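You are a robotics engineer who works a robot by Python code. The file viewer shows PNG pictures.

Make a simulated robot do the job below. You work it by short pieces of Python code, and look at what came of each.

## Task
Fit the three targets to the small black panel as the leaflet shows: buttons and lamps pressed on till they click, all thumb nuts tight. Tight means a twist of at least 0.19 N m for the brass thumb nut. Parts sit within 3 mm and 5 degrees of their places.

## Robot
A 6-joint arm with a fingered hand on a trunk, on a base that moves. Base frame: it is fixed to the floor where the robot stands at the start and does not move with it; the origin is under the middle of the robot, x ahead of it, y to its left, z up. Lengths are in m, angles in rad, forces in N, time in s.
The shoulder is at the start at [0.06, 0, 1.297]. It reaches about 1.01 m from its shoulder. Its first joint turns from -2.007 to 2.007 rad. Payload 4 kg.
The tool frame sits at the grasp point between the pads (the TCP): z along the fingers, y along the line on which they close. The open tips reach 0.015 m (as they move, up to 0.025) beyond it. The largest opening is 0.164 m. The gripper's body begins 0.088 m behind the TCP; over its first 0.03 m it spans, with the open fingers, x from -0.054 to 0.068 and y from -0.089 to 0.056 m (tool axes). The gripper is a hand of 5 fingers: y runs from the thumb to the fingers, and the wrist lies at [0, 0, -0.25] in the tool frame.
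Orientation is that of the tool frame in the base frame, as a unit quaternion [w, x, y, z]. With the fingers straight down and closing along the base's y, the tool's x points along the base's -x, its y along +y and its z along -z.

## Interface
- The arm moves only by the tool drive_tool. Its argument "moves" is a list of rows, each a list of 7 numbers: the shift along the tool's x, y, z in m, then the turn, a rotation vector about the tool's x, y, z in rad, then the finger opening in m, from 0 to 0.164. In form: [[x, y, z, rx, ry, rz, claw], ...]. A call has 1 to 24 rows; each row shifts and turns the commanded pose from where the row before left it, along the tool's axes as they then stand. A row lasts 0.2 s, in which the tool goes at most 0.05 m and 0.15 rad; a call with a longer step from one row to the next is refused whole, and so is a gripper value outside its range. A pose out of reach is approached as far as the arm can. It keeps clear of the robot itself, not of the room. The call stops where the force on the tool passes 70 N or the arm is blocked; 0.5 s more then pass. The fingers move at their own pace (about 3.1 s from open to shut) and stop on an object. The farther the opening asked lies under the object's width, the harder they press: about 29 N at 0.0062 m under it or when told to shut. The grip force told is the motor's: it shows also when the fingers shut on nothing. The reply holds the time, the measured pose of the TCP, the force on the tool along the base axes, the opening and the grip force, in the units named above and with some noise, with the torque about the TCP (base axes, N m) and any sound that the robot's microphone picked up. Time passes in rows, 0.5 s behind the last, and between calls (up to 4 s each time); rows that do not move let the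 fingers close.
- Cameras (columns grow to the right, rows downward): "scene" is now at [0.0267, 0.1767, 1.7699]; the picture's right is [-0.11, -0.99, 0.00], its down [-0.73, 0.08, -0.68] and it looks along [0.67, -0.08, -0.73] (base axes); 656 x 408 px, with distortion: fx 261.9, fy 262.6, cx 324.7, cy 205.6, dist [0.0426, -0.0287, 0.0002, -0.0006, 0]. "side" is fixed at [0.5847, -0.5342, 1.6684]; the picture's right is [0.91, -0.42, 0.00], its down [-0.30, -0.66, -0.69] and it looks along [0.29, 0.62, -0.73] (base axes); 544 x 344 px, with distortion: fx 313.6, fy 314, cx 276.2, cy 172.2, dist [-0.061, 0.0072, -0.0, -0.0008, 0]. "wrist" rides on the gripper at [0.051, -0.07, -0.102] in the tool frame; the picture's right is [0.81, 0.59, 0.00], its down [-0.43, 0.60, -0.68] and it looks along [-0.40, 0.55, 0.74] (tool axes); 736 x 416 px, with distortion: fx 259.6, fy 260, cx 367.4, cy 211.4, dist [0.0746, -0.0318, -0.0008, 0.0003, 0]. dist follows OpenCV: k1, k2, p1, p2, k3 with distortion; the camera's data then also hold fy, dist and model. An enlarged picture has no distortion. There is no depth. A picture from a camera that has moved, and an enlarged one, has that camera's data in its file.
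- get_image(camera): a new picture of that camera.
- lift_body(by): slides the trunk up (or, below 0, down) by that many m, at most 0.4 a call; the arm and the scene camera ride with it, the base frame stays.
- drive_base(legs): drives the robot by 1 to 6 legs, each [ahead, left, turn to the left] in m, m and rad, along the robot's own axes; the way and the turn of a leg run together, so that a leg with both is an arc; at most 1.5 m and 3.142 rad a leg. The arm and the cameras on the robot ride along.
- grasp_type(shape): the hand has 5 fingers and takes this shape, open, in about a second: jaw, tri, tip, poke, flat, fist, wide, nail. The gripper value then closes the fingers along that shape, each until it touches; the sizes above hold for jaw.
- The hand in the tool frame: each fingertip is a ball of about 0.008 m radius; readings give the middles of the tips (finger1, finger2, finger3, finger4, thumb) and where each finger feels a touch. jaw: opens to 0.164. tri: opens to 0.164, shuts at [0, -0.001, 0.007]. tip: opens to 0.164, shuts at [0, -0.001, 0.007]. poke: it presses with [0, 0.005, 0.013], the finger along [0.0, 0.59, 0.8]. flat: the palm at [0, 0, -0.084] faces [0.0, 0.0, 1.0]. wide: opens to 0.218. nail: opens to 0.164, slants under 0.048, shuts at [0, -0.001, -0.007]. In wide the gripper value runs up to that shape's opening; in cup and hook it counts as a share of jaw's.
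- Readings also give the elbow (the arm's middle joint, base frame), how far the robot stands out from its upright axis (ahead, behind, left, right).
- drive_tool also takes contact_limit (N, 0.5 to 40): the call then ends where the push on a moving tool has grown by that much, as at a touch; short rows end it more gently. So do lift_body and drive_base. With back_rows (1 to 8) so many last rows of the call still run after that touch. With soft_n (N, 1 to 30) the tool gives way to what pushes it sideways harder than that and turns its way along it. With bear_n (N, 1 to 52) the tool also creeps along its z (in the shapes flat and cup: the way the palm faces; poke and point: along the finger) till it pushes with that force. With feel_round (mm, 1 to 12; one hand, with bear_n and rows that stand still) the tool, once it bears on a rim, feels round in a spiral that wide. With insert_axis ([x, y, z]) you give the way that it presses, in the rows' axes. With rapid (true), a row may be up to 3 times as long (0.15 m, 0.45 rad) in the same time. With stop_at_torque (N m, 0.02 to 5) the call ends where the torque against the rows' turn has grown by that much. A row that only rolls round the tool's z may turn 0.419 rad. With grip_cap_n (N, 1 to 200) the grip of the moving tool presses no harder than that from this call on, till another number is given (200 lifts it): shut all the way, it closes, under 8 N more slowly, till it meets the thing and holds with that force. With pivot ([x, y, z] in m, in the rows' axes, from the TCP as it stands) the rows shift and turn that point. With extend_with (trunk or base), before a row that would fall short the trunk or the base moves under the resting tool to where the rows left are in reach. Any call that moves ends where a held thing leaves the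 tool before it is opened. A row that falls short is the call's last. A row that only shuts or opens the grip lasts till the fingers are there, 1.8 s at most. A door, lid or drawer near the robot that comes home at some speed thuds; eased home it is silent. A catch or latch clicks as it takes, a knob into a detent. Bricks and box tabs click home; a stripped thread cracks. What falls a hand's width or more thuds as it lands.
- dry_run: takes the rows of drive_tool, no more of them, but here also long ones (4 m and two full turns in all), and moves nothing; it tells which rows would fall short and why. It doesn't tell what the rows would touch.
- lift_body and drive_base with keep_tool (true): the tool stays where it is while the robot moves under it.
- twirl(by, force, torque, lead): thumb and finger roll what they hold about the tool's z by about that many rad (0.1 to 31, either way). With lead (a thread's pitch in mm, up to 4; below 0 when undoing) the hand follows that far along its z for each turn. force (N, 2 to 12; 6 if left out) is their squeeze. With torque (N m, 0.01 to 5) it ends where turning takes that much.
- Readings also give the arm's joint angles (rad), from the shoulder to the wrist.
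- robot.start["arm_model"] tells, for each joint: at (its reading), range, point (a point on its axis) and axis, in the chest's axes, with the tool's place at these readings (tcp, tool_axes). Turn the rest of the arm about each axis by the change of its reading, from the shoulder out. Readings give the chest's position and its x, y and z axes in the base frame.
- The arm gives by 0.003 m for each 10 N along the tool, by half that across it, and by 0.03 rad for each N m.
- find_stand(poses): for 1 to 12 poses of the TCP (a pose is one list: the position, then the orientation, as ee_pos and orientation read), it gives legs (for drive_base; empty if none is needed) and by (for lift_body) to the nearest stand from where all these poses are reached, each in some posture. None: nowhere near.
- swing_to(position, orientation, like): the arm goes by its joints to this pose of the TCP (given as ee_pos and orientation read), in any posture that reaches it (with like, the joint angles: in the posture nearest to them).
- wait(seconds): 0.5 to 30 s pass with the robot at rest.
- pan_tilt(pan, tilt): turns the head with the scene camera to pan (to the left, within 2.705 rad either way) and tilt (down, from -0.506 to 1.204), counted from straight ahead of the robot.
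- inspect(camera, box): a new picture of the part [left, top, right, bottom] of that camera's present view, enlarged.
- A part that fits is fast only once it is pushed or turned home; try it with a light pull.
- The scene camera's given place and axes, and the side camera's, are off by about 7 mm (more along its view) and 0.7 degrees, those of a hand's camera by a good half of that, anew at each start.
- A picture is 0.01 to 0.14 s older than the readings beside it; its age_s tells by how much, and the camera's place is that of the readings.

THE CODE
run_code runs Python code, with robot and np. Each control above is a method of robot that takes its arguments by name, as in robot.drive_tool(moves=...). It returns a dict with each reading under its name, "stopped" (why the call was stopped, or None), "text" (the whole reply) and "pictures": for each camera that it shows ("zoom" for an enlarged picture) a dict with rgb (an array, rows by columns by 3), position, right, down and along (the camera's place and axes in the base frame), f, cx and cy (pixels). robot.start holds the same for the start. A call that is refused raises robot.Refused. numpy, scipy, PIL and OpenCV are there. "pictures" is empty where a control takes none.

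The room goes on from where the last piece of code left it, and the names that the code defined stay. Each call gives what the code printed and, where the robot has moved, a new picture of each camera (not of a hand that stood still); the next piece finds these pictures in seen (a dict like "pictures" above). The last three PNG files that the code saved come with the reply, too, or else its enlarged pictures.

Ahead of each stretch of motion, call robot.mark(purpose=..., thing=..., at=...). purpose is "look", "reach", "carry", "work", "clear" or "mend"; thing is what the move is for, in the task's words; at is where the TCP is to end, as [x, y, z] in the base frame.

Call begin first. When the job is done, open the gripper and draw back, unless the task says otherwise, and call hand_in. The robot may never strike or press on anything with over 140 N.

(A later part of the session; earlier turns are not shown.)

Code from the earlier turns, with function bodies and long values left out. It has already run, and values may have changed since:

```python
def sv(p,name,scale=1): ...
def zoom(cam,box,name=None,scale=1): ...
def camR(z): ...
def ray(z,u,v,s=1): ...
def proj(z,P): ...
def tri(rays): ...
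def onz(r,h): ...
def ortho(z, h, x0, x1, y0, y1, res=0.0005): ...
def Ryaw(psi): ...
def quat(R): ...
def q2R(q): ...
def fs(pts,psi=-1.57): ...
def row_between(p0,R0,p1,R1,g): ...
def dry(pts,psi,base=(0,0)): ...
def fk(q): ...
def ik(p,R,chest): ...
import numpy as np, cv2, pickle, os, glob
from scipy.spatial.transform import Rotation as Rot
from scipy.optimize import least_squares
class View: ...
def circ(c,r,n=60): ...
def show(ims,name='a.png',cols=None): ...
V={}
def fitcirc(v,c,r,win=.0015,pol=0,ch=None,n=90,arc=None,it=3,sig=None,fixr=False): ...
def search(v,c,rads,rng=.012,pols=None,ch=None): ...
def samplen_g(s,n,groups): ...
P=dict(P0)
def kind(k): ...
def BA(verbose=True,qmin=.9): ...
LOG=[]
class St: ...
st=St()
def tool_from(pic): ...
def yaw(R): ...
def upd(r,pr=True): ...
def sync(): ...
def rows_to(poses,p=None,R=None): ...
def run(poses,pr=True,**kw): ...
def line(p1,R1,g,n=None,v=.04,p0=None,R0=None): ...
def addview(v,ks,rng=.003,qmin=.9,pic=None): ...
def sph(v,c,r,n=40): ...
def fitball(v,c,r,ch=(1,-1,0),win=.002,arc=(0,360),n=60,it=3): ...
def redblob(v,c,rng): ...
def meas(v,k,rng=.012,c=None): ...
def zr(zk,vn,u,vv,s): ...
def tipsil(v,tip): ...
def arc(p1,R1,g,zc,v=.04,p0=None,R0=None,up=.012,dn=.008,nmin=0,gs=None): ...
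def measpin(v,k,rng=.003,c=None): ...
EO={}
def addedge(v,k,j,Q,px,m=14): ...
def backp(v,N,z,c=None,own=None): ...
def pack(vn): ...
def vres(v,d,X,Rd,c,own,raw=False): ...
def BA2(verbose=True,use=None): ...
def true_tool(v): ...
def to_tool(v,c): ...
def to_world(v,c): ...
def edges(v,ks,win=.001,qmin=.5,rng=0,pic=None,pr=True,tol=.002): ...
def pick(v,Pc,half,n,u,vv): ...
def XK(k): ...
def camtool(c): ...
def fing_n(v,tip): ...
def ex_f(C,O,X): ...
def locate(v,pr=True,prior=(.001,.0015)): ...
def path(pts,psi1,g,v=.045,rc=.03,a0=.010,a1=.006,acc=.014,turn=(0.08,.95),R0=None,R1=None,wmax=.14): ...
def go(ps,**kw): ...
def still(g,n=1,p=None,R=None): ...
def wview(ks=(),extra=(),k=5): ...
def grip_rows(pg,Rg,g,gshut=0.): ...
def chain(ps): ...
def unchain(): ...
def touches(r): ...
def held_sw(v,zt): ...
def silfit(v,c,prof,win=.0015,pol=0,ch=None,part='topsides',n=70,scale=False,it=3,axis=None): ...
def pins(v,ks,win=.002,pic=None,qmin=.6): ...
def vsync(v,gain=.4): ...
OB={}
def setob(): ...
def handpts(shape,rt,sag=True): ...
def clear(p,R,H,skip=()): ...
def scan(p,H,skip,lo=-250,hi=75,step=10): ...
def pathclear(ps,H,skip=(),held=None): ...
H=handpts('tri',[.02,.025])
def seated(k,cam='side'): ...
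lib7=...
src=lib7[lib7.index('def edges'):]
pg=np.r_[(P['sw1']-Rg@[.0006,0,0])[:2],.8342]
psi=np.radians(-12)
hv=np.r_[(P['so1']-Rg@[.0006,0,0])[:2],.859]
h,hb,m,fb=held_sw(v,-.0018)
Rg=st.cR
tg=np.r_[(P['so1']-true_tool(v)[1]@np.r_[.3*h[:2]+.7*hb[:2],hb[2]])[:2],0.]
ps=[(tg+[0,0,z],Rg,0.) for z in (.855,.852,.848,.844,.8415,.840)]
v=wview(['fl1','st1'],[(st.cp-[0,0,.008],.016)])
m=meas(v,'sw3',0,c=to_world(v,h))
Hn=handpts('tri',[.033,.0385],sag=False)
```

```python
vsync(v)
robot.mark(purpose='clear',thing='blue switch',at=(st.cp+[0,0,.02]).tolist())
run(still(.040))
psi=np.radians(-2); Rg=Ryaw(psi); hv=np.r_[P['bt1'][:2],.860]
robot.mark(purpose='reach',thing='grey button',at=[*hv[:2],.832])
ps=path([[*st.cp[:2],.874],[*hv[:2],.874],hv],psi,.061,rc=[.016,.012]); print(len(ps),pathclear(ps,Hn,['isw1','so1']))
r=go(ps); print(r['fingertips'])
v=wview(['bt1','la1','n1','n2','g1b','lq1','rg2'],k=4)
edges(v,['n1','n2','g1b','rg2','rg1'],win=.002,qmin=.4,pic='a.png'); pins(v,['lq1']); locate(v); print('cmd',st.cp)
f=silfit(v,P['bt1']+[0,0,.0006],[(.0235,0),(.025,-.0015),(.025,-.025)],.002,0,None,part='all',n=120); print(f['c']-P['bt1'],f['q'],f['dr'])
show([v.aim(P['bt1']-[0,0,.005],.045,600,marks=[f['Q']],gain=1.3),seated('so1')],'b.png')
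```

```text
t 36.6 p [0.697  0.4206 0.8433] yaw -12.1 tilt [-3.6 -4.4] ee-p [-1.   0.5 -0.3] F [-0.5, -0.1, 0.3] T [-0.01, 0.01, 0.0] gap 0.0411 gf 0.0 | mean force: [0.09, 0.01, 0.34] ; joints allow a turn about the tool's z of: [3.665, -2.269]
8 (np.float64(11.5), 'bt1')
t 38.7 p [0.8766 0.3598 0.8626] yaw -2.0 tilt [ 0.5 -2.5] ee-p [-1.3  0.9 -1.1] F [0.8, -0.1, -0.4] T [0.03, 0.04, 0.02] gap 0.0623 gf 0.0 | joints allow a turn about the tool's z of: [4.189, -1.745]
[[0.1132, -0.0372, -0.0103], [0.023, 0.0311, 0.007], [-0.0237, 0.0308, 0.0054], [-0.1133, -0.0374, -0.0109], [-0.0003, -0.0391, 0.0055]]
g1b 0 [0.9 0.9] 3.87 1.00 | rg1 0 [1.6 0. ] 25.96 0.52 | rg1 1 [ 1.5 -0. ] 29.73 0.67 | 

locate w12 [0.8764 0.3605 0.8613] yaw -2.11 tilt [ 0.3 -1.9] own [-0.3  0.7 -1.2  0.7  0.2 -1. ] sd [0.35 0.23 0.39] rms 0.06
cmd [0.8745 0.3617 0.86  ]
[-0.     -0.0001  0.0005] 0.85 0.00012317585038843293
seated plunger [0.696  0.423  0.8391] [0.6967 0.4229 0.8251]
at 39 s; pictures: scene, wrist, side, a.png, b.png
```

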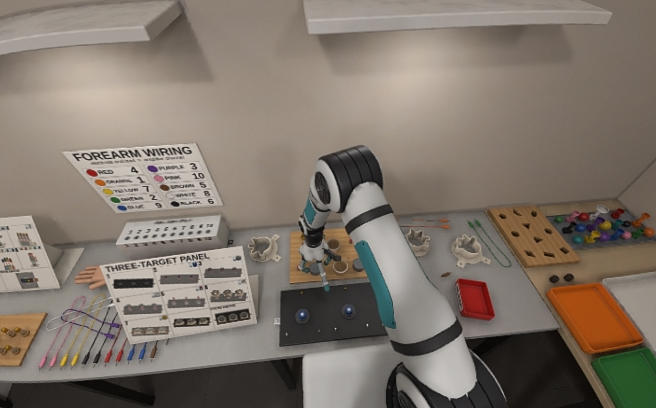

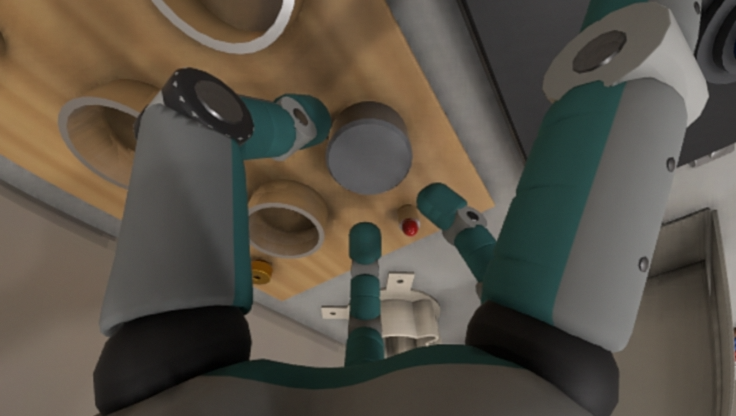

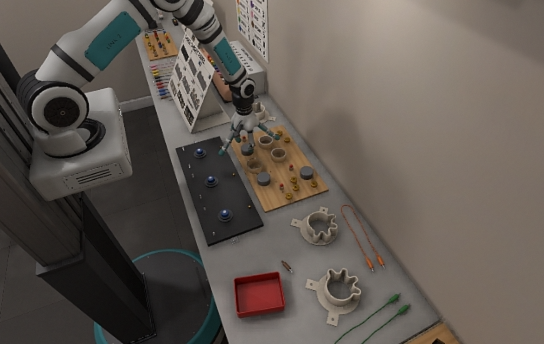

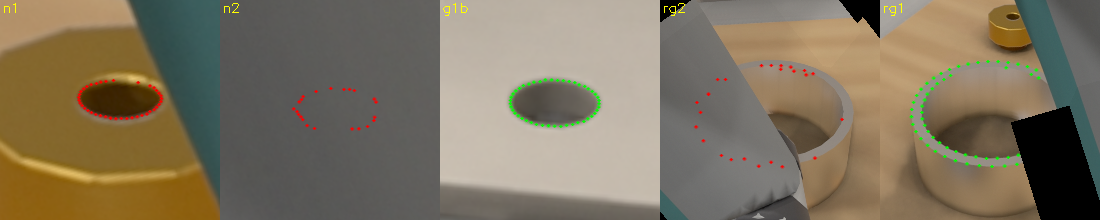

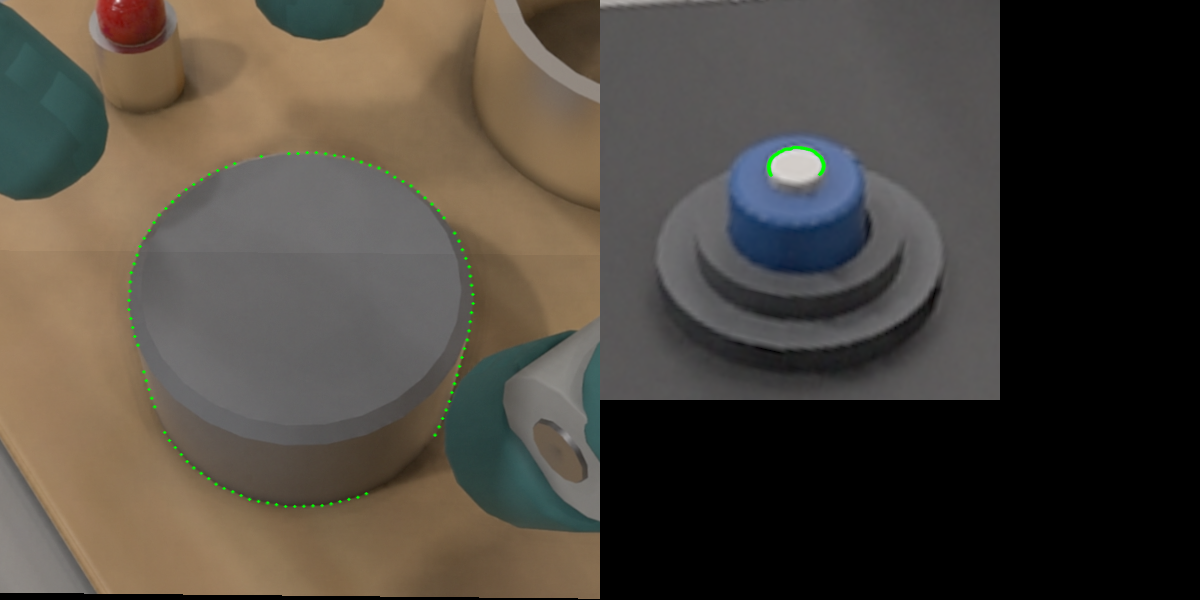

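```python
lib11=r'''
def bodyfit(v,c,circles,win=.0015,prior=(.002,.002,.002,.05,.05),it=2,pr=True):
    """pose of a turned body from level circles [(r,dz,arc,pol,ch)] about the point c on its axis"""
    c0=np.array(c,float); x=np.zeros(5); p,R=v.pose()
    for k in range(it):
        E=[];Qs=[]; ax=np.array([x[3],x[4],1.]); ax/=np.linalg.norm(ax)
        for r,dz,arc,pol,ch in circles:
            f=fitcirc(v,c0+x[:3]+ax*dz,r,win if k==0 else win*.6,pol,ch,arc=arc,fixr=False,it=2)
            if f is None or len(f['Q'])<8 or abs(f['r']-r)>.06*r+.0003: E.append(None); continue
            n=v.norm(f['Q']); E.append(np.c_[n,np.ones(len(n))]@R.T); Qs.append(f['Q'][::2])
        def res(x):
            ax=np.array([x[3],x[4],1.]); ax/=np.linalg.norm(ax); o=[]
            for (r,dz,*_),d in zip(circles,E):
                if d is None: continue
                cc=c0+x[:3]+ax*dz; q=p+d*((cc-p)@ax/(d@ax))[:,None]-cc; o.append((np.linalg.norm(q,axis=1)-r)/(.00008*np.sqrt(len(d)/6)))
            return np.concatenate(o+[x/np.array(prior)])
        s=least_squares(res,x,x_scale=[.001]*3+[.03]*2,loss='soft_l1'); x=s.x
    ax=np.array([x[3],x[4],1.]); ax/=np.linalg.norm(ax); sd=np.sqrt(np.diag(np.linalg.inv(s.jac.T@s.jac)))
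    if pr: print('body',c0+x[:3],'tool',(to_tool(v,c0+x[:3])*1e3).round(2),'tilt deg',np.degrees(x[3:]).round(1),'sd',(sd[:3]*1e3).round(2),np.degrees(sd[3:]).round(1),'n',[0 if e is None else len(e) for e in E],'cost %.1f'%s.cost)
    return c0+x[:3],ax,Qs
'''
exec(lib11)
b=P['bt1']+[0,0,.0006]
for r_,dz,arc in [(.0235,0,[(-80,80)]),(.025,-.0015,[(-70,70)]),(.025,-.0015,[(100,260)]),(.025,-.025,[(-70,30)])]:
    f=fitcirc(v,b+[0,0,dz],r_,.0008,0,arc=arc); print((f['c']-b)*1e3,f['r'],f['q'])
BTC=[(.0235,0,[(-80,60)],0,None),(.0251,-.0015,[(100,260)],0,None),(.0251,-.025,[(-70,25)],0,None)]
c,ax,Qs=bodyfit(v,b,BTC,win=.0008)
vsync(v); pg=np.r_[P['bt1'][:2],.832]
robot.mark(purpose='reach',thing='grey button',at=pg.tolist())
r=go(grip_rows(pg,Rg,.061),grip_cap_n=200); print(r['fingertips'])
psi=np.radians(-20); Rg=Ryaw(psi); hv=np.r_[P['so1'][:2],.872]
robot.mark(purpose='carry',thing='grey button',at=[*hv[:2],.842])
ps=path([[*pg[:2],.884],[*hv[:2],.882],hv],psi,0.,rc=[.014,.008],turn=(.25,.95),a0=.012); print(len(ps),pathclear(ps,Hn,['bt1'],held=[[.02*np.cos(a),.02*np.sin(a),.018,.005] for a in np.arange(0,6.3,.5)]))
r=go(ps); print(r['fingertips'])
v=wview(['fl1','lq1','st1','st2','lq2'],[(st.cp-[0,0,.008],.028)],k=4)
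edges(v,['so1','fl1'],win=.0025,qmin=.2); pins(v,['lq1','lq2','st1','st2'],pic='a.png'); locate(v); print('cmd',st.cp)
c,ax,Qs=bodyfit(v,to_world(v,[.0005,0,-.002]),BTC,win=.0015)
show([v.aim(st.p-[0,0,.022],[.045,.045],800,marks=Qs+[(circ(P['fl1'],.0251),(255,0,0))],gain=1.8)],'b.png')
```

```text
[0.2253 0.2096 0.    ] 0.023194491956517994 0.9666666666666667
[ 0.0927 -0.008  -1.5   ] 0.025179371820833706 0.9555555555555556
[-0.0284 -0.1319 -1.5   ] 0.025111721338953112 0.8777777777777778
[ -0.0766  -0.1951 -25.    ] 0.025042095202745505 0.8444444444444444
body [0.8748 0.3619 0.8341] tool [ 1.61  1.43 27.26] tilt deg [1.1 1.2] sd [0.05 0.06 0.12] [0.2 0.2] n [88, 89, 82] cost 14.7
t 40.9 p [0.8725 0.3625 0.8303] yaw -2.1 tilt [ 2.4 -2. ] ee-p [-1.3 -0.5  0.9] F [-0.2, -0.4, -0.2] T [-0.05, 0.01, -0.01] gap 0.0471 gf 28.8 | mean force: [0.19, -0.12, 0.15] ; touch: [-, [0.0134, 0.0186, 0.0061], [-0.0158, 0.0203, 0.0052], -, [0.001, -0.0253, 0.0053]] ; joints allow a turn about the tool's z of: [4.189, -1.745]
[[0.1091, -0.0362, -0.0079], [0.0155, 0.0233, 0.0065], [-0.0185, 0.0237, 0.0052], [-0.1078, -0.035, -0.0067], [0.0004, -0.0308, 0.0056]]
9 (np.float64(8.2), 'rg2')
t 43.2 p [0.6954 0.4213 0.8705] yaw -19.9 tilt [6.9 1.2] ee-p [-1.1  2.1 -0.2] F [0.5, -0.3, 0.3] T [-0.02, 0.01, 0.03] gap 0.047 gf 29.3 | touch: [-, [0.0134, 0.018, 0.0053], [-0.0148, 0.021, 0.0048], -, [0.0003, -0.0247, 0.0056]] ; joints allow a turn about the tool's z of: [3.491, -2.443]
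[[0.0888, -0.0285, 0.005], [0.0157, 0.022, 0.0062], [-0.0172, 0.0241, 0.0052], [-0.0966, -0.0302, 0.0026], [-0.0001, -0.0295, 0.0048]]
so1 1 [ 0.2 -1.7] 18.17 0.54 | fl1 0 [ 0.3 -1.7] 25.03 0.48 | 
lq1 [ 0.4 -1.6 -0.1] q 0.81 dr -0.05 | lq2 [ 0.1 -0.7  0.7] q 0.92 dr -0.02 | st1 [ 0.5 -1.5 -1. ] q 0.90 dr -0.05 | 
locate w13 [0.695  0.4228 0.871 ] yaw -20.00 tilt [5.6 2.6] own [-0.4  1.5  0.5  1.4  1.2 -1.6] sd [0.2  0.24 0.21] rms 0.08
cmd [0.6967 0.4229 0.872 ]
body [0.6935 0.4197 0.8771] tool [ 0.25 -3.42 -6.19] tilt deg [ 1.6 -1.2] sd [0.16 0.13 0.27] [0.2 0.2] n [79, 28, 0] cost 15.3
at 43 s; pictures: scene, wrist, side, a.png, b.png
```

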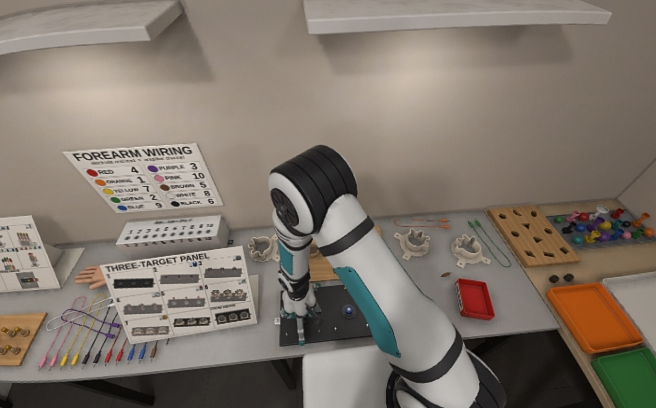

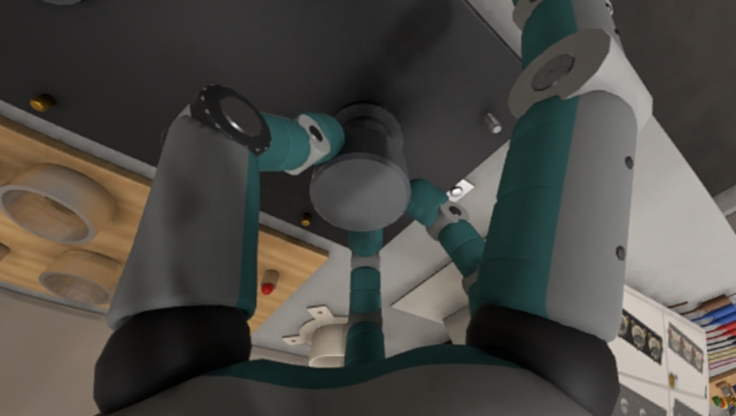

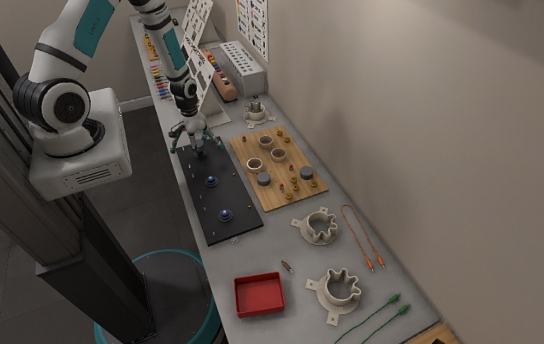

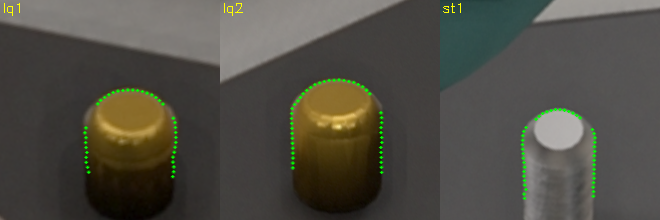

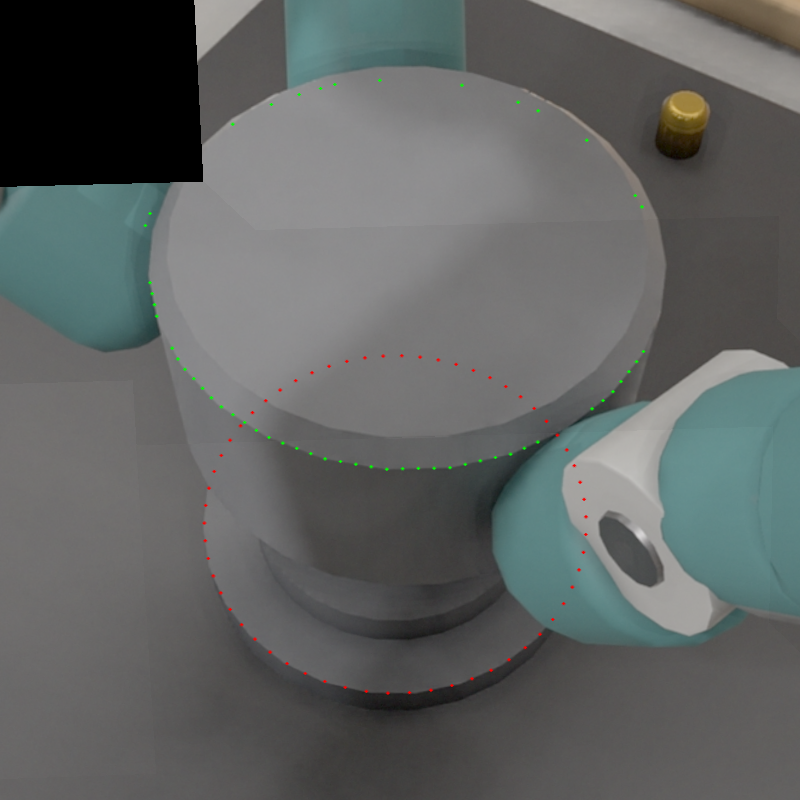

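```python
BTC=[(.0233,0,[(-110,110)],0,None),(.0251,-.0016,[(-75,75)],0,None),(.0251,-.0016,[(95,150),(210,265)],0,None),(.0251,-.025,[(-70,25)],0,None)]
print('check on the board:'); bodyfit(V['w12'],P['bt1']+[0,0,.0006],BTC,win=.0006)
v.coverP(st.cp+[0,0,.003],.03,4)
def held_bt(v,zt=-.0035):
    c=search(v,to_world(v,[-.0005,-.0005,zt])-[0,0,.0016],[.0251],.004)+[0,0,.0016]
    c,ax,Qs=bodyfit(v,c,BTC,win=.0008,pr=False); return bodyfit(v,c,BTC,win=.0006)
c,ax,Qs=held_bt(v)
print('bottom',c-ax*.025,'target',P['so1'])
u=View('side','tmp').coverP(c-[0,0,.02],.035); u2=View('scene','tmp').coverP(c-[0,0,.02],.035)
mk=[circ(c-ax*.025,.0251),(circ(P['fl1'],.0251),(255,0,0))]
show([v.aim(st.p-[0,0,.018],[.04,.045],700,marks=Qs,gain=1.8),u.aim(c-[0,0,.025],[.04,.045],700,marks=mk,gain=1.8)],'b.png')
```

```text
check on the board:
body [0.8746 0.3617 0.8341] tool [ 1.84  1.21 27.22] tilt deg [0.4 0.5] sd [0.04 0.05 0.11] [0.1 0.2] n [84, 87, 90, 82] cost 27.4
body [0.6975 0.4217 0.8746] tool [-2.71 -0.17 -3.63] tilt deg [ 0.5 -0.1] sd [0.05 0.04 0.09] [0.1 0.1] n [81, 84, 90, 73] cost 38.7
bottom [0.6972 0.4217 0.8496] target [0.6967 0.4229 0.8251]
at 43 s; pictures: b.png
```

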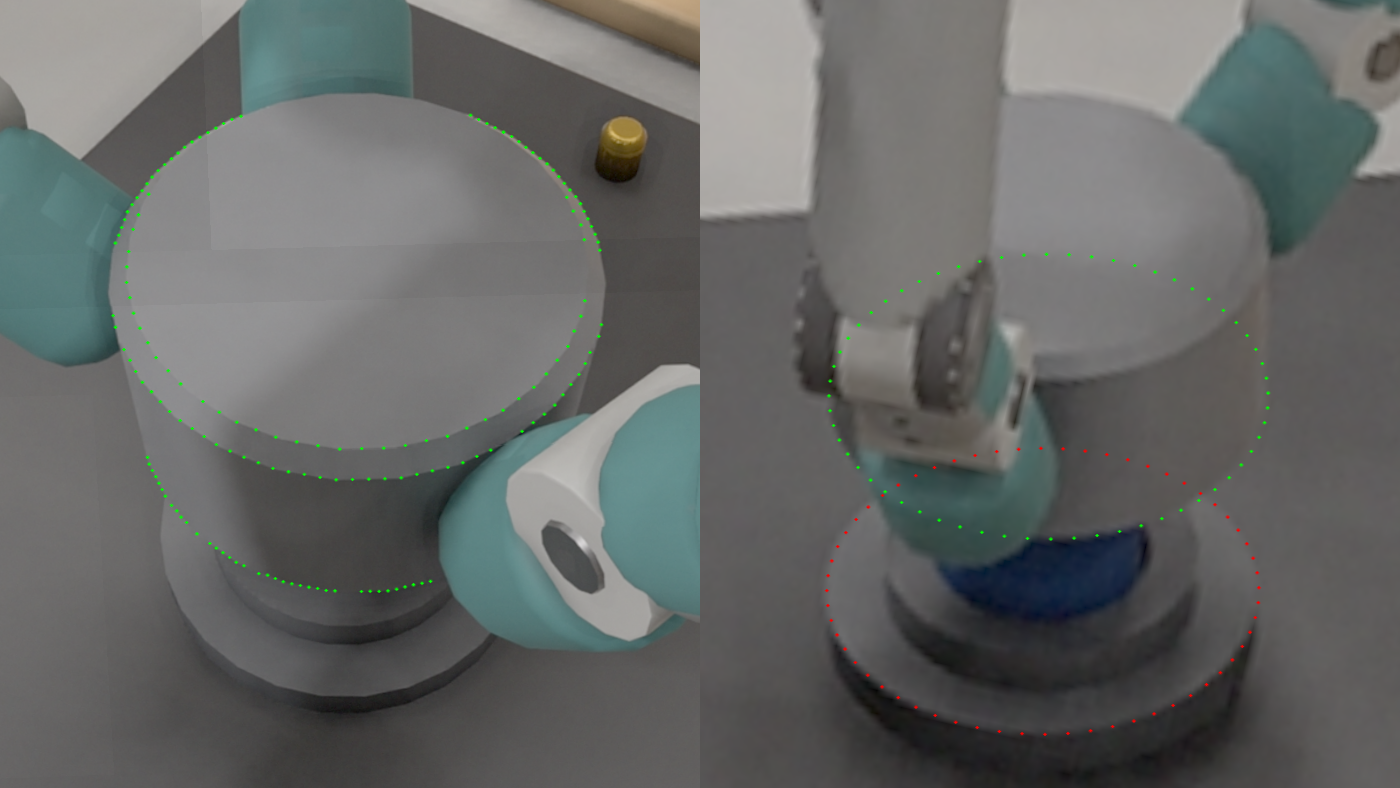

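```python
hb=to_tool(v,c); vsync(v); Rg=st.cR
d=np.r_[(P['so1']-(c-ax*.02))[:2],0]+[-.0002,0,0]; tg=st.cp+d; print(d)
ps=[(np.r_[tg[:2],z],Rg,0.) for z in (.868,.864,.860,.856,.852,.848,.845,.842,.839,.837)]
r=go(ps,contact_limit=6)
v=wview(['fl1','lq1','st1'],[(st.p-[0,0,.004],.03)],k=4)
pins(v,['lq1','st1']); edges(v,['fl1'],win=.0015,qmin=.2); locate(v)
c,ax,Qs=held_bt(v,hb[2]); print('bottom',c-ax*.025)
u=View('side','tmp').coverP(c-[0,0,.02],.035)
show([v.aim(st.p-[0,0,.012],[.04,.04],600,marks=Qs,gain=1.8),u.aim(c-[0,0,.02],[.04,.04],600,marks=[(circ(P['fl1'],.0251),(255,0,0))],gain=1.8)],'b.png')
```

```text
[-0.0008  0.0012  0.    ]
t 45.8 p [0.6949 0.4246 0.8425] yaw -20.0 tilt [5.1 1.4] ee-p [-1.1  0.2 -0.8] F [1.1, 0.1, 1.8] T [-0.07, 0.02, 0.01] gap 0.0468 gf 29.0 | touch: [-, [0.013, 0.0185, 0.0062], [-0.015, 0.0196, 0.0053], -, [0.0017, -0.0251, 0.0053]] ; joints allow a turn about the tool's z of: [3.665, -2.443] ; stopped in row 10: the force on the tool changed by as much as was asked; the commanded pose now lies on the row's line, as far along as the tool got
lq1 [0.6 0.1 0.9] q 0.86 dr -0.03 | 

locate w14 [0.6943 0.4245 0.8417] yaw -19.96 tilt [4.7 1.3] own [-0.6 -0.1 -0.8 -0.1  0.4  0. ] sd [0.8  0.38 0.65] rms 0.02
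body [0.6967 0.4233 0.8456] tool [-2.69 -0.29 -3.83] tilt deg [0.5 0. ] sd [0.05 0.04 0.09] [0.1 0.1] n [77, 85, 89, 87] cost 35.3
bottom [0.6965 0.4233 0.8206]
at 46 s; pictures: scene, wrist, side, b.png
```

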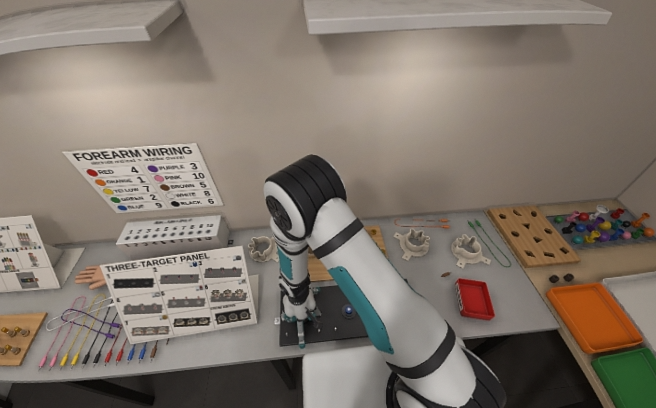

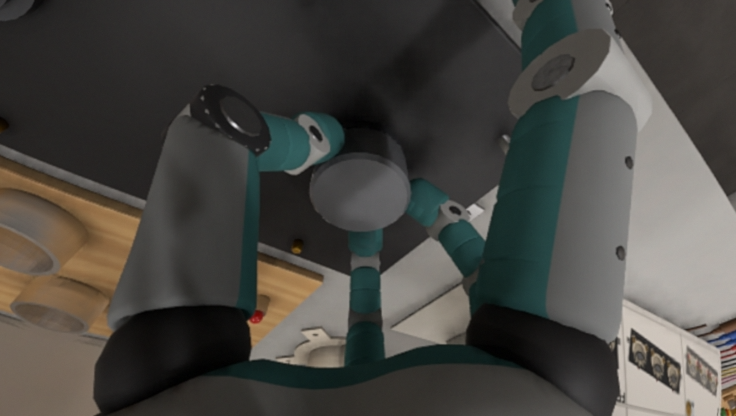

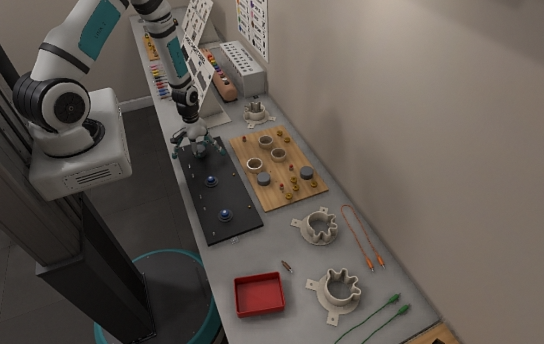

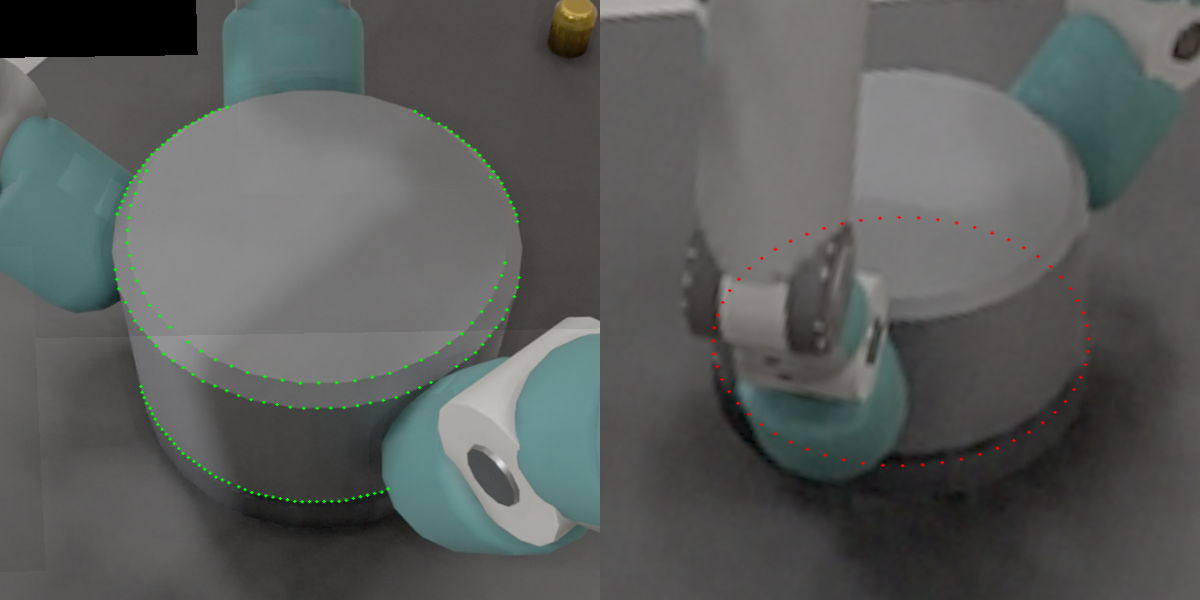

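```python
vsync(v); Rg=st.cR; p0=st.cp.copy()
robot.mark(purpose='work',thing='grey button',at=(p0-[0,0,.002]).tolist())
r=go([(p0-[0,0,.0015*i],Rg,0.) for i in range(1,8)],contact_limit=24); print(r['text'])
v=wview(['lq1'],[(st.p-[0,0,.004],.03)],k=4)
pins(v,['lq1']); locate(v)
c,ax,Qs=held_bt(v,hb[2]); print('bottom',c-ax*.025)
u=View('side','tmp').coverP(c-[0,0,.02],.035)
show([v.aim(st.p-[0,0,.012],[.04,.04],600,marks=Qs,gain=1.8),u.aim(c-[0,0,.02],[.04,.04],600,marks=[(circ(P['fl1'],.0251),(255,0,0))],gain=1.8)],'b.png')
```

```text
t 47.5 p [0.6953 0.4234 0.8381] yaw -19.7 tilt [7.1 0.2] ee-p [-1.2  1.1  0.8] F [-0.5, -3.1, 23.4] T [-0.09, 0.02, 0.02] gap 0.0478 gf 28.9 | touch: [-, [0.0128, 0.0178, 0.0054], [-0.0154, 0.0202, 0.0059], -, [0.0003, -0.0253, 0.0051]] ; joints allow a turn about the tool's z of: [3.665, -2.443] ; heard: snap
clock: 47.5
ee_pos: [0.6941, 0.4245, 0.8389]
orientation: [0.004, 0.171, 0.985, 0.0]
force: [-0.5, -3.1, 23.4]
torque: [-0.09, 0.02, 0.02]
finger_gap: 0.0478
grasp_force: 28.9
shape: tri
fingertips: [[0.0888, -0.0285, 0.005], [0.0162, 0.0224, 0.0049], [-0.0172, 0.0241, 0.0052], [-0.0969, -0.0327, 0.0018], [-0.0001, -0.0295, 0.0048]]
touch: [-, [0.0128, 0.0178, 0.0054], [-0.0154, 0.0202, 0.0059], -, [0.0003, -0.0253, 0.0051]]
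joint angles: [-0.651, 0.901, 0.0, 2.119, -0.03, 0.115, -0.55]
elbow: [0.6244, 0.3722, 1.4875]
joints allow a turn about the tool's z of: [3.665, -2.443]
trunk travel left (down, up): [-0.825, 0.165]
robot x, y, heading: [0.3217, 0.1919, -0.003]
stands out: [0.466, 0.325, 0.308, 0.321]
chest position: [0.3221, 0.1913, 1.2961]
chest axes: [[1.0, -0.0044, -0.0001], [0.0044, 1.0, -0.001], [0.0001, 0.001, 1.0]]
head pan, tilt: [-0.112, 0.824]
heard: snap
lq1 [ 0.1 -1.1 -0.2] q 0.92 dr -0.02 | 
locate w15 [0.6952 0.4244 0.8383] yaw -19.71 tilt [7.2 0.4] own [-0.1  1.   0.2  0.3 -0.   0.4] sd [0.81 0.38 0.64] rms 0.02
body [0.6977 0.4233 0.8437] tool [-2.82 -0.24 -5.38] tilt deg [0.5 0.3] sd [0.05 0.04 0.08] [0.1 0.1] n [81, 88, 90, 84] cost 35.8
bottom [0.6975 0.4231 0.8187]
at 48 s; pictures: scene, wrist, side, b.png
```

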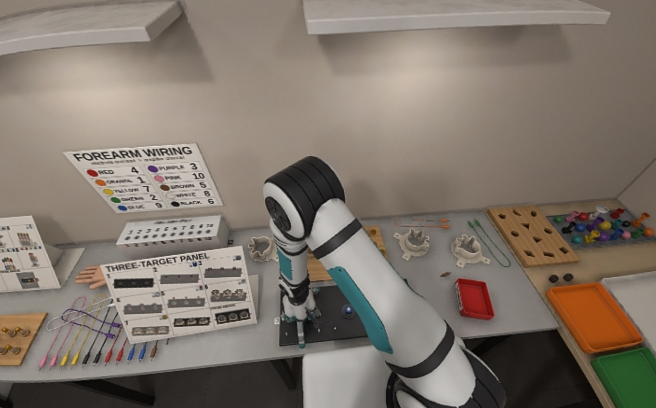

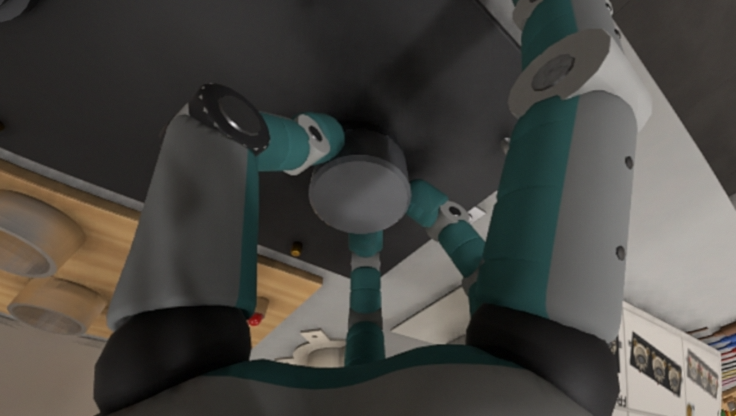

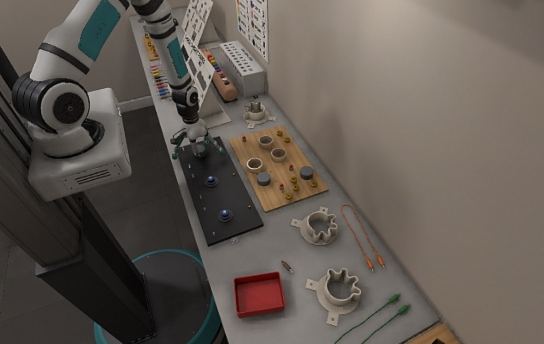

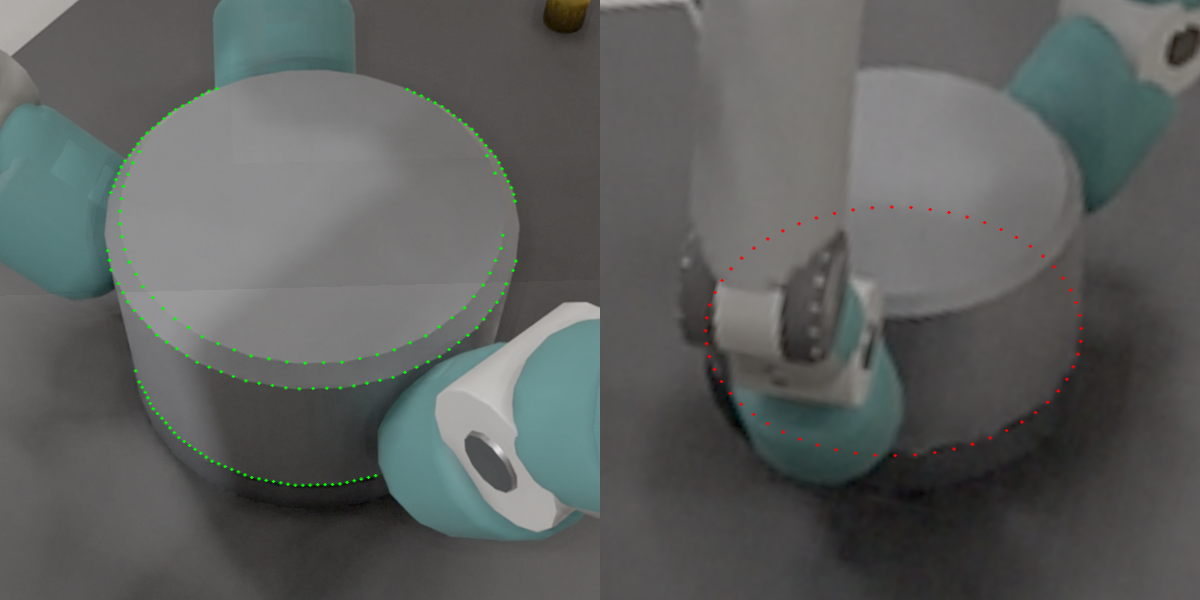

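```python
p1=st.cp.copy()
r=go([(p1+[0,0,z],Rg,0.) for z in (.004,.008,.0097,.0097,.0097)])
v=wview(['lq1'],[(st.p-[0,0,.004],.03)],k=4)
pins(v,['lq1']); locate(v)
c,ax,Qs=held_bt(v,hb[2]); print('bottom',c-ax*.025)
```

```text
t 48.6 p [0.6944 0.4235 0.841 ] yaw -19.8 tilt [4.6 1.7] ee-p [ 0.5  0.9 -0.8] F [1.2, -1.3, -1.0] T [0.0, -0.04, 0.04] gap 0.0473 gf 29.2 | mean force: [0.27, -1.42, 0.15] ; touch: [-, [0.0133, 0.0181, 0.0059], [-0.0151, 0.0197, 0.0053], -, [0.0001, -0.0251, 0.005]] ; joints allow a turn about the tool's z of: [3.665, -2.443]
lq1 [ 0.4 -0.5  0.3] q 0.88 dr -0.01 | 
locate w16 [0.694  0.424  0.8407] yaw -19.76 tilt [4.4 1.8] own [-0.3  0.5 -0.3  0.1  0.2  0.2] sd [0.8  0.38 0.65] rms 0.01
body [0.6967 0.423  0.8446] tool [-2.86 -0.05 -3.9 ] tilt deg [0.6 0.3] sd [0.05 0.04 0.09] [0.1 0.1] n [82, 87, 90, 84] cost 35.6
bottom [0.6964 0.4229 0.8196]
at 49 s; pictures: scene, wrist, side, 312_zoom.png, 313_zoom.png, 314_zoom.png
```

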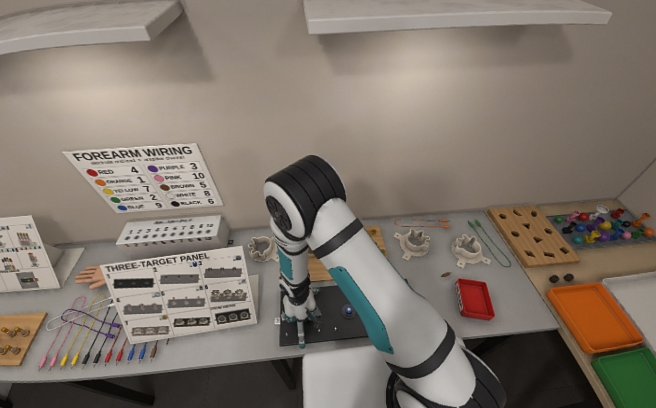

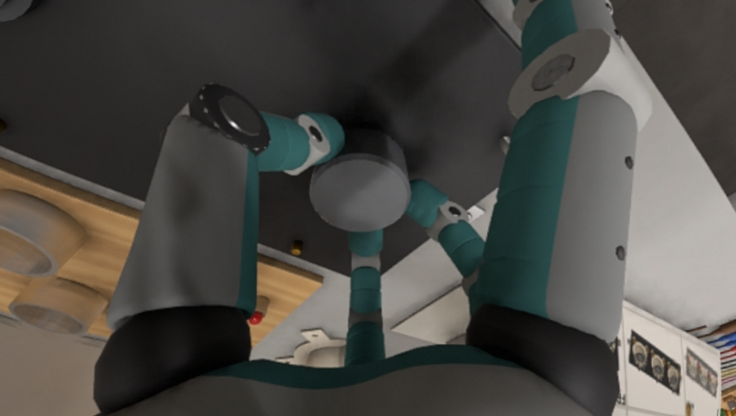

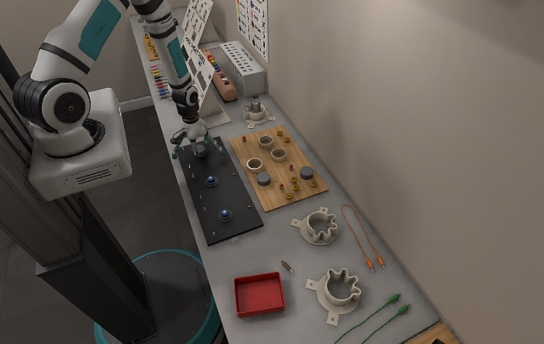

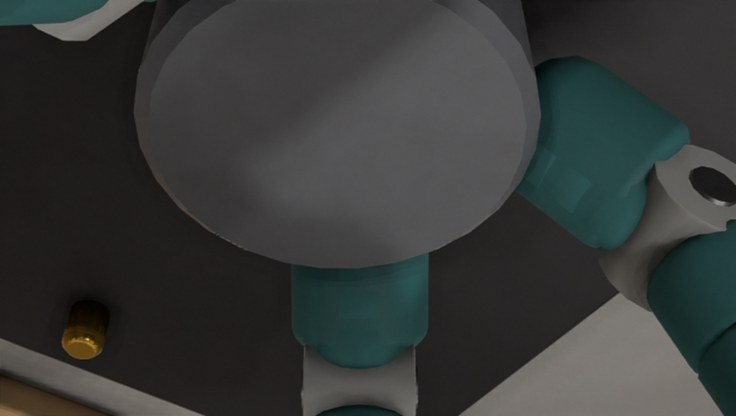

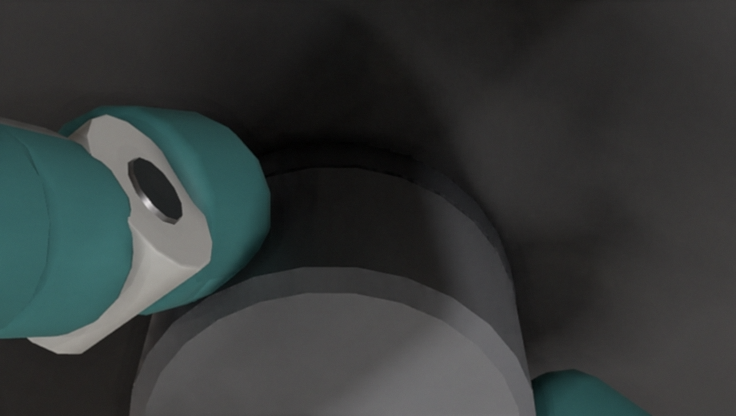

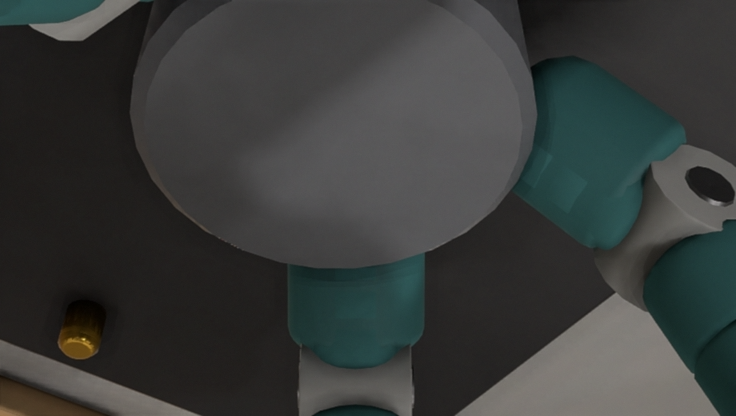

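```python
p1=st.cp.copy()
r=go([(p1+[0,0,z],Rg,0.) for z in (.0014,.0014,.0014)])
v=wview(['lq1'],[(st.p-[0,0,.004],.03)],k=4)
pins(v,['lq1']); locate(v)
c,ax,Qs=held_bt(v,hb[2]); print('bottom',c-ax*.025)
show([v.aim(st.p-[0,0,.012],[.04,.04],400,gain=1.8)],'b.png')
```

```text
t 49.3 p [0.6942 0.4236 0.8412] yaw -19.8 tilt [4.2 1.4] ee-p [ 0.7  0.9 -0.9] F [2.4, -2.7, -2.5] T [-0.02, -0.01, 0.07] gap 0.0473 gf 29.3 | mean force: [1.41, -2.78, -2.9] ; touch: [-, [0.0129, 0.0177, 0.0061], [-0.0148, 0.0198, 0.0064], -, [-0.0004, -0.0242, 0.0047]] ; joints allow a turn about the tool's z of: [3.665, -2.443]
lq1 [ 0.3 -0.5  0.2] q 0.92 dr -0.00 | 
locate w17 [0.6939 0.4241 0.841 ] yaw -19.76 tilt [4.  1.5] own [-0.3  0.5 -0.2  0.1  0.2  0.2] sd [0.8  0.38 0.65] rms 0.01
body [0.6967 0.423  0.8447] tool [-2.95 -0.1  -3.71] tilt deg [0.6 0.3] sd [0.05 0.04 0.09] [0.1 0.1] n [80, 84, 90, 84] cost 35.4
bottom [0.6964 0.4229 0.8197]
at 49 s; pictures: scene, wrist, side, b.png
```

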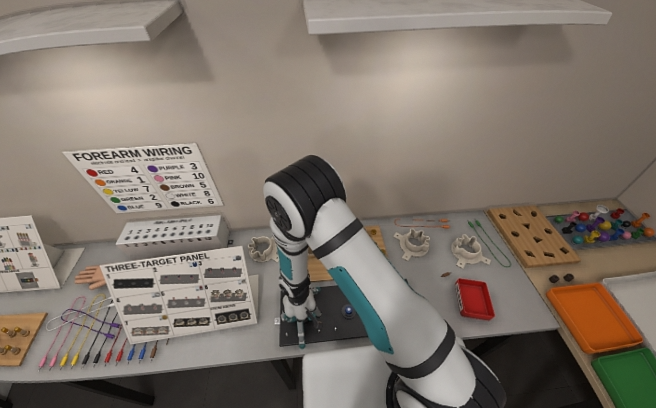

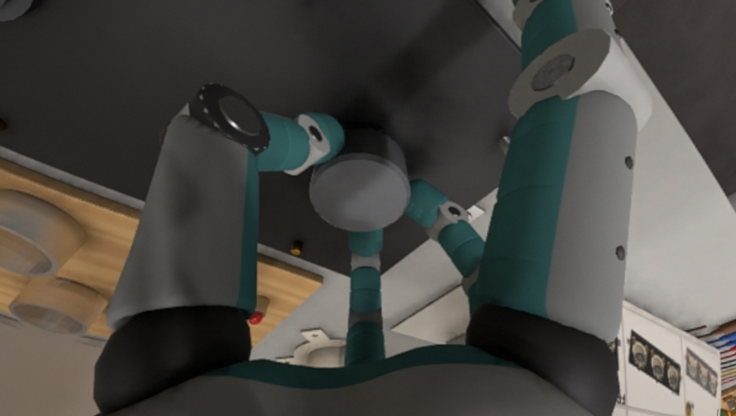

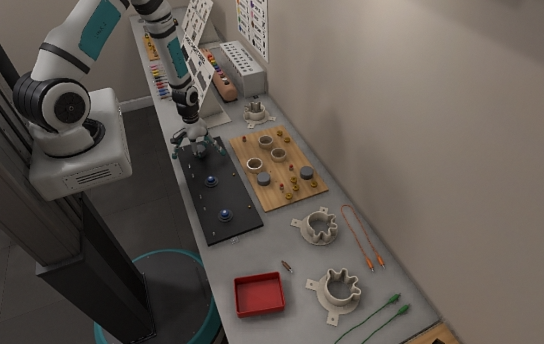

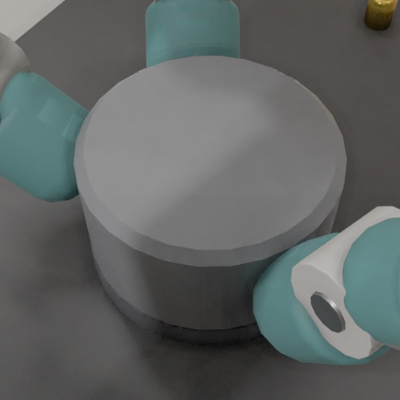

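```python
import re
def meanF(r=None):
    r=r or st.r; m=re.search(r'mean force: \[(.*?)\]',r['text']); return np.array([float(x) for x in m.group(1).split(',')]) if m else np.array(r['force'])
def vsync(v,gain=.4):
    p,R=true_tool(v); F_=meanF(); F_=np.where(np.abs(F_)>1.5,F_,0); st.cp=p-F_*[.00015,.00015,.0003]; st.cR=st.cR@Rot.from_rotvec(gain*Rot.from_matrix(st.cR.T@R).as_rotvec()).as_matrix()
OB.pop('bt1'); OB['ibt1']=(*P['so1'][:2],.025,.8445)
vsync(v)
robot.mark(purpose='clear',thing='grey button',at=(st.cp+[0,0,.02]).tolist())
run(still(.061))
psi=np.radians(-128); Rg=Ryaw(psi); hv=np.r_[P['bt2'][:2],.860]
robot.mark(purpose='reach',thing='grey button',at=[*hv[:2],.832])
ps=path([[*st.cp[:2],.880],[*hv[:2],.876],hv],psi,.061,rc=[.016,.012],turn=(.07,.96)); print(len(ps),pathclear(ps,Hn,['ibt1','isw1','so1']))
r=go(ps)
v=wview(['bt2','n3','n4','n5','n6','g2a','g2b','lq3','lq2'],k=4)
edges(v,['n3','n4','n5','n6','g2a','g2b'],rng=.002,qmin=.6,pic='a.png'); pins(v,['lq3','lq2']); locate(v); print('cmd',st.cp)
c,ax,Qs=bodyfit(v,P['bt2']+[0,0,.0007],BTC,win=.0008); print(P['bt2'])
u=View('side','tmp').coverP(P['so1']+[0,0,.005],.035)
show([v.aim(P['bt2']-[0,0,.005],.045,500,marks=Qs,gain=1.3),u.aim(P['so1']+[0,0,.005],.04,500,marks=[circ([*P['so1'][:2],.8425],.0251)],gain=1.6)],'b.png')
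```

```text
t 51.6 p [0.6939 0.4237 0.8412] yaw -19.9 tilt [4.  2.1] ee-p [ 0.6  0.9 -0.8] F [-0.8, -0.5, -0.1] T [-0.01, -0.04, 0.0] gap 0.0619 gf 0.0 | mean force: [0.34, -0.42, 0.39] ; joints allow a turn about the tool's z of: [3.665, -2.443]
16 (np.float64(11.5), 'bt2')
t 55.4 p [0.8699 0.1863 0.8605] yaw -128.0 tilt [-5.6 -2.8] ee-p [ 0.2 -0.8  0.5] F [0.7, 0.9, 0.5] T [0.01, 0.01, -0.01] gap 0.0619 gf 0.1 | joints allow a turn about the tool's z of: [2.269, -3.665]
n4 0 [-1.6  0.2] 3.27 0.79 | n5 0 [-1.6  0.2] 3.24 0.88 | g2a 0 [-1.6  0.7] 3.82 1.00 | g2b 0 [-1.5  0.5] 3.83 1.00 | 

locate w18 [0.8715 0.1862 0.8605] yaw -128.02 tilt [-5.3 -3.6] own [ 1.6  0.1 -0.1 -0.9 -0.3 -0.6] sd [0.3  0.28 0.36] rms 0.09
cmd [0.8717 0.1865 0.86  ]
body [0.8713 0.1878 0.8368] tool [ 1.28 -1.09 23.67] tilt deg [ 2.3 -1.6] sd [0.05 0.12 0.22] [0.2 0.3] n [56, 64, 64, 0] cost 51.2
[0.8717 0.1865 0.8334]
at 55 s; pictures: scene, wrist, side, a.png, b.png
```

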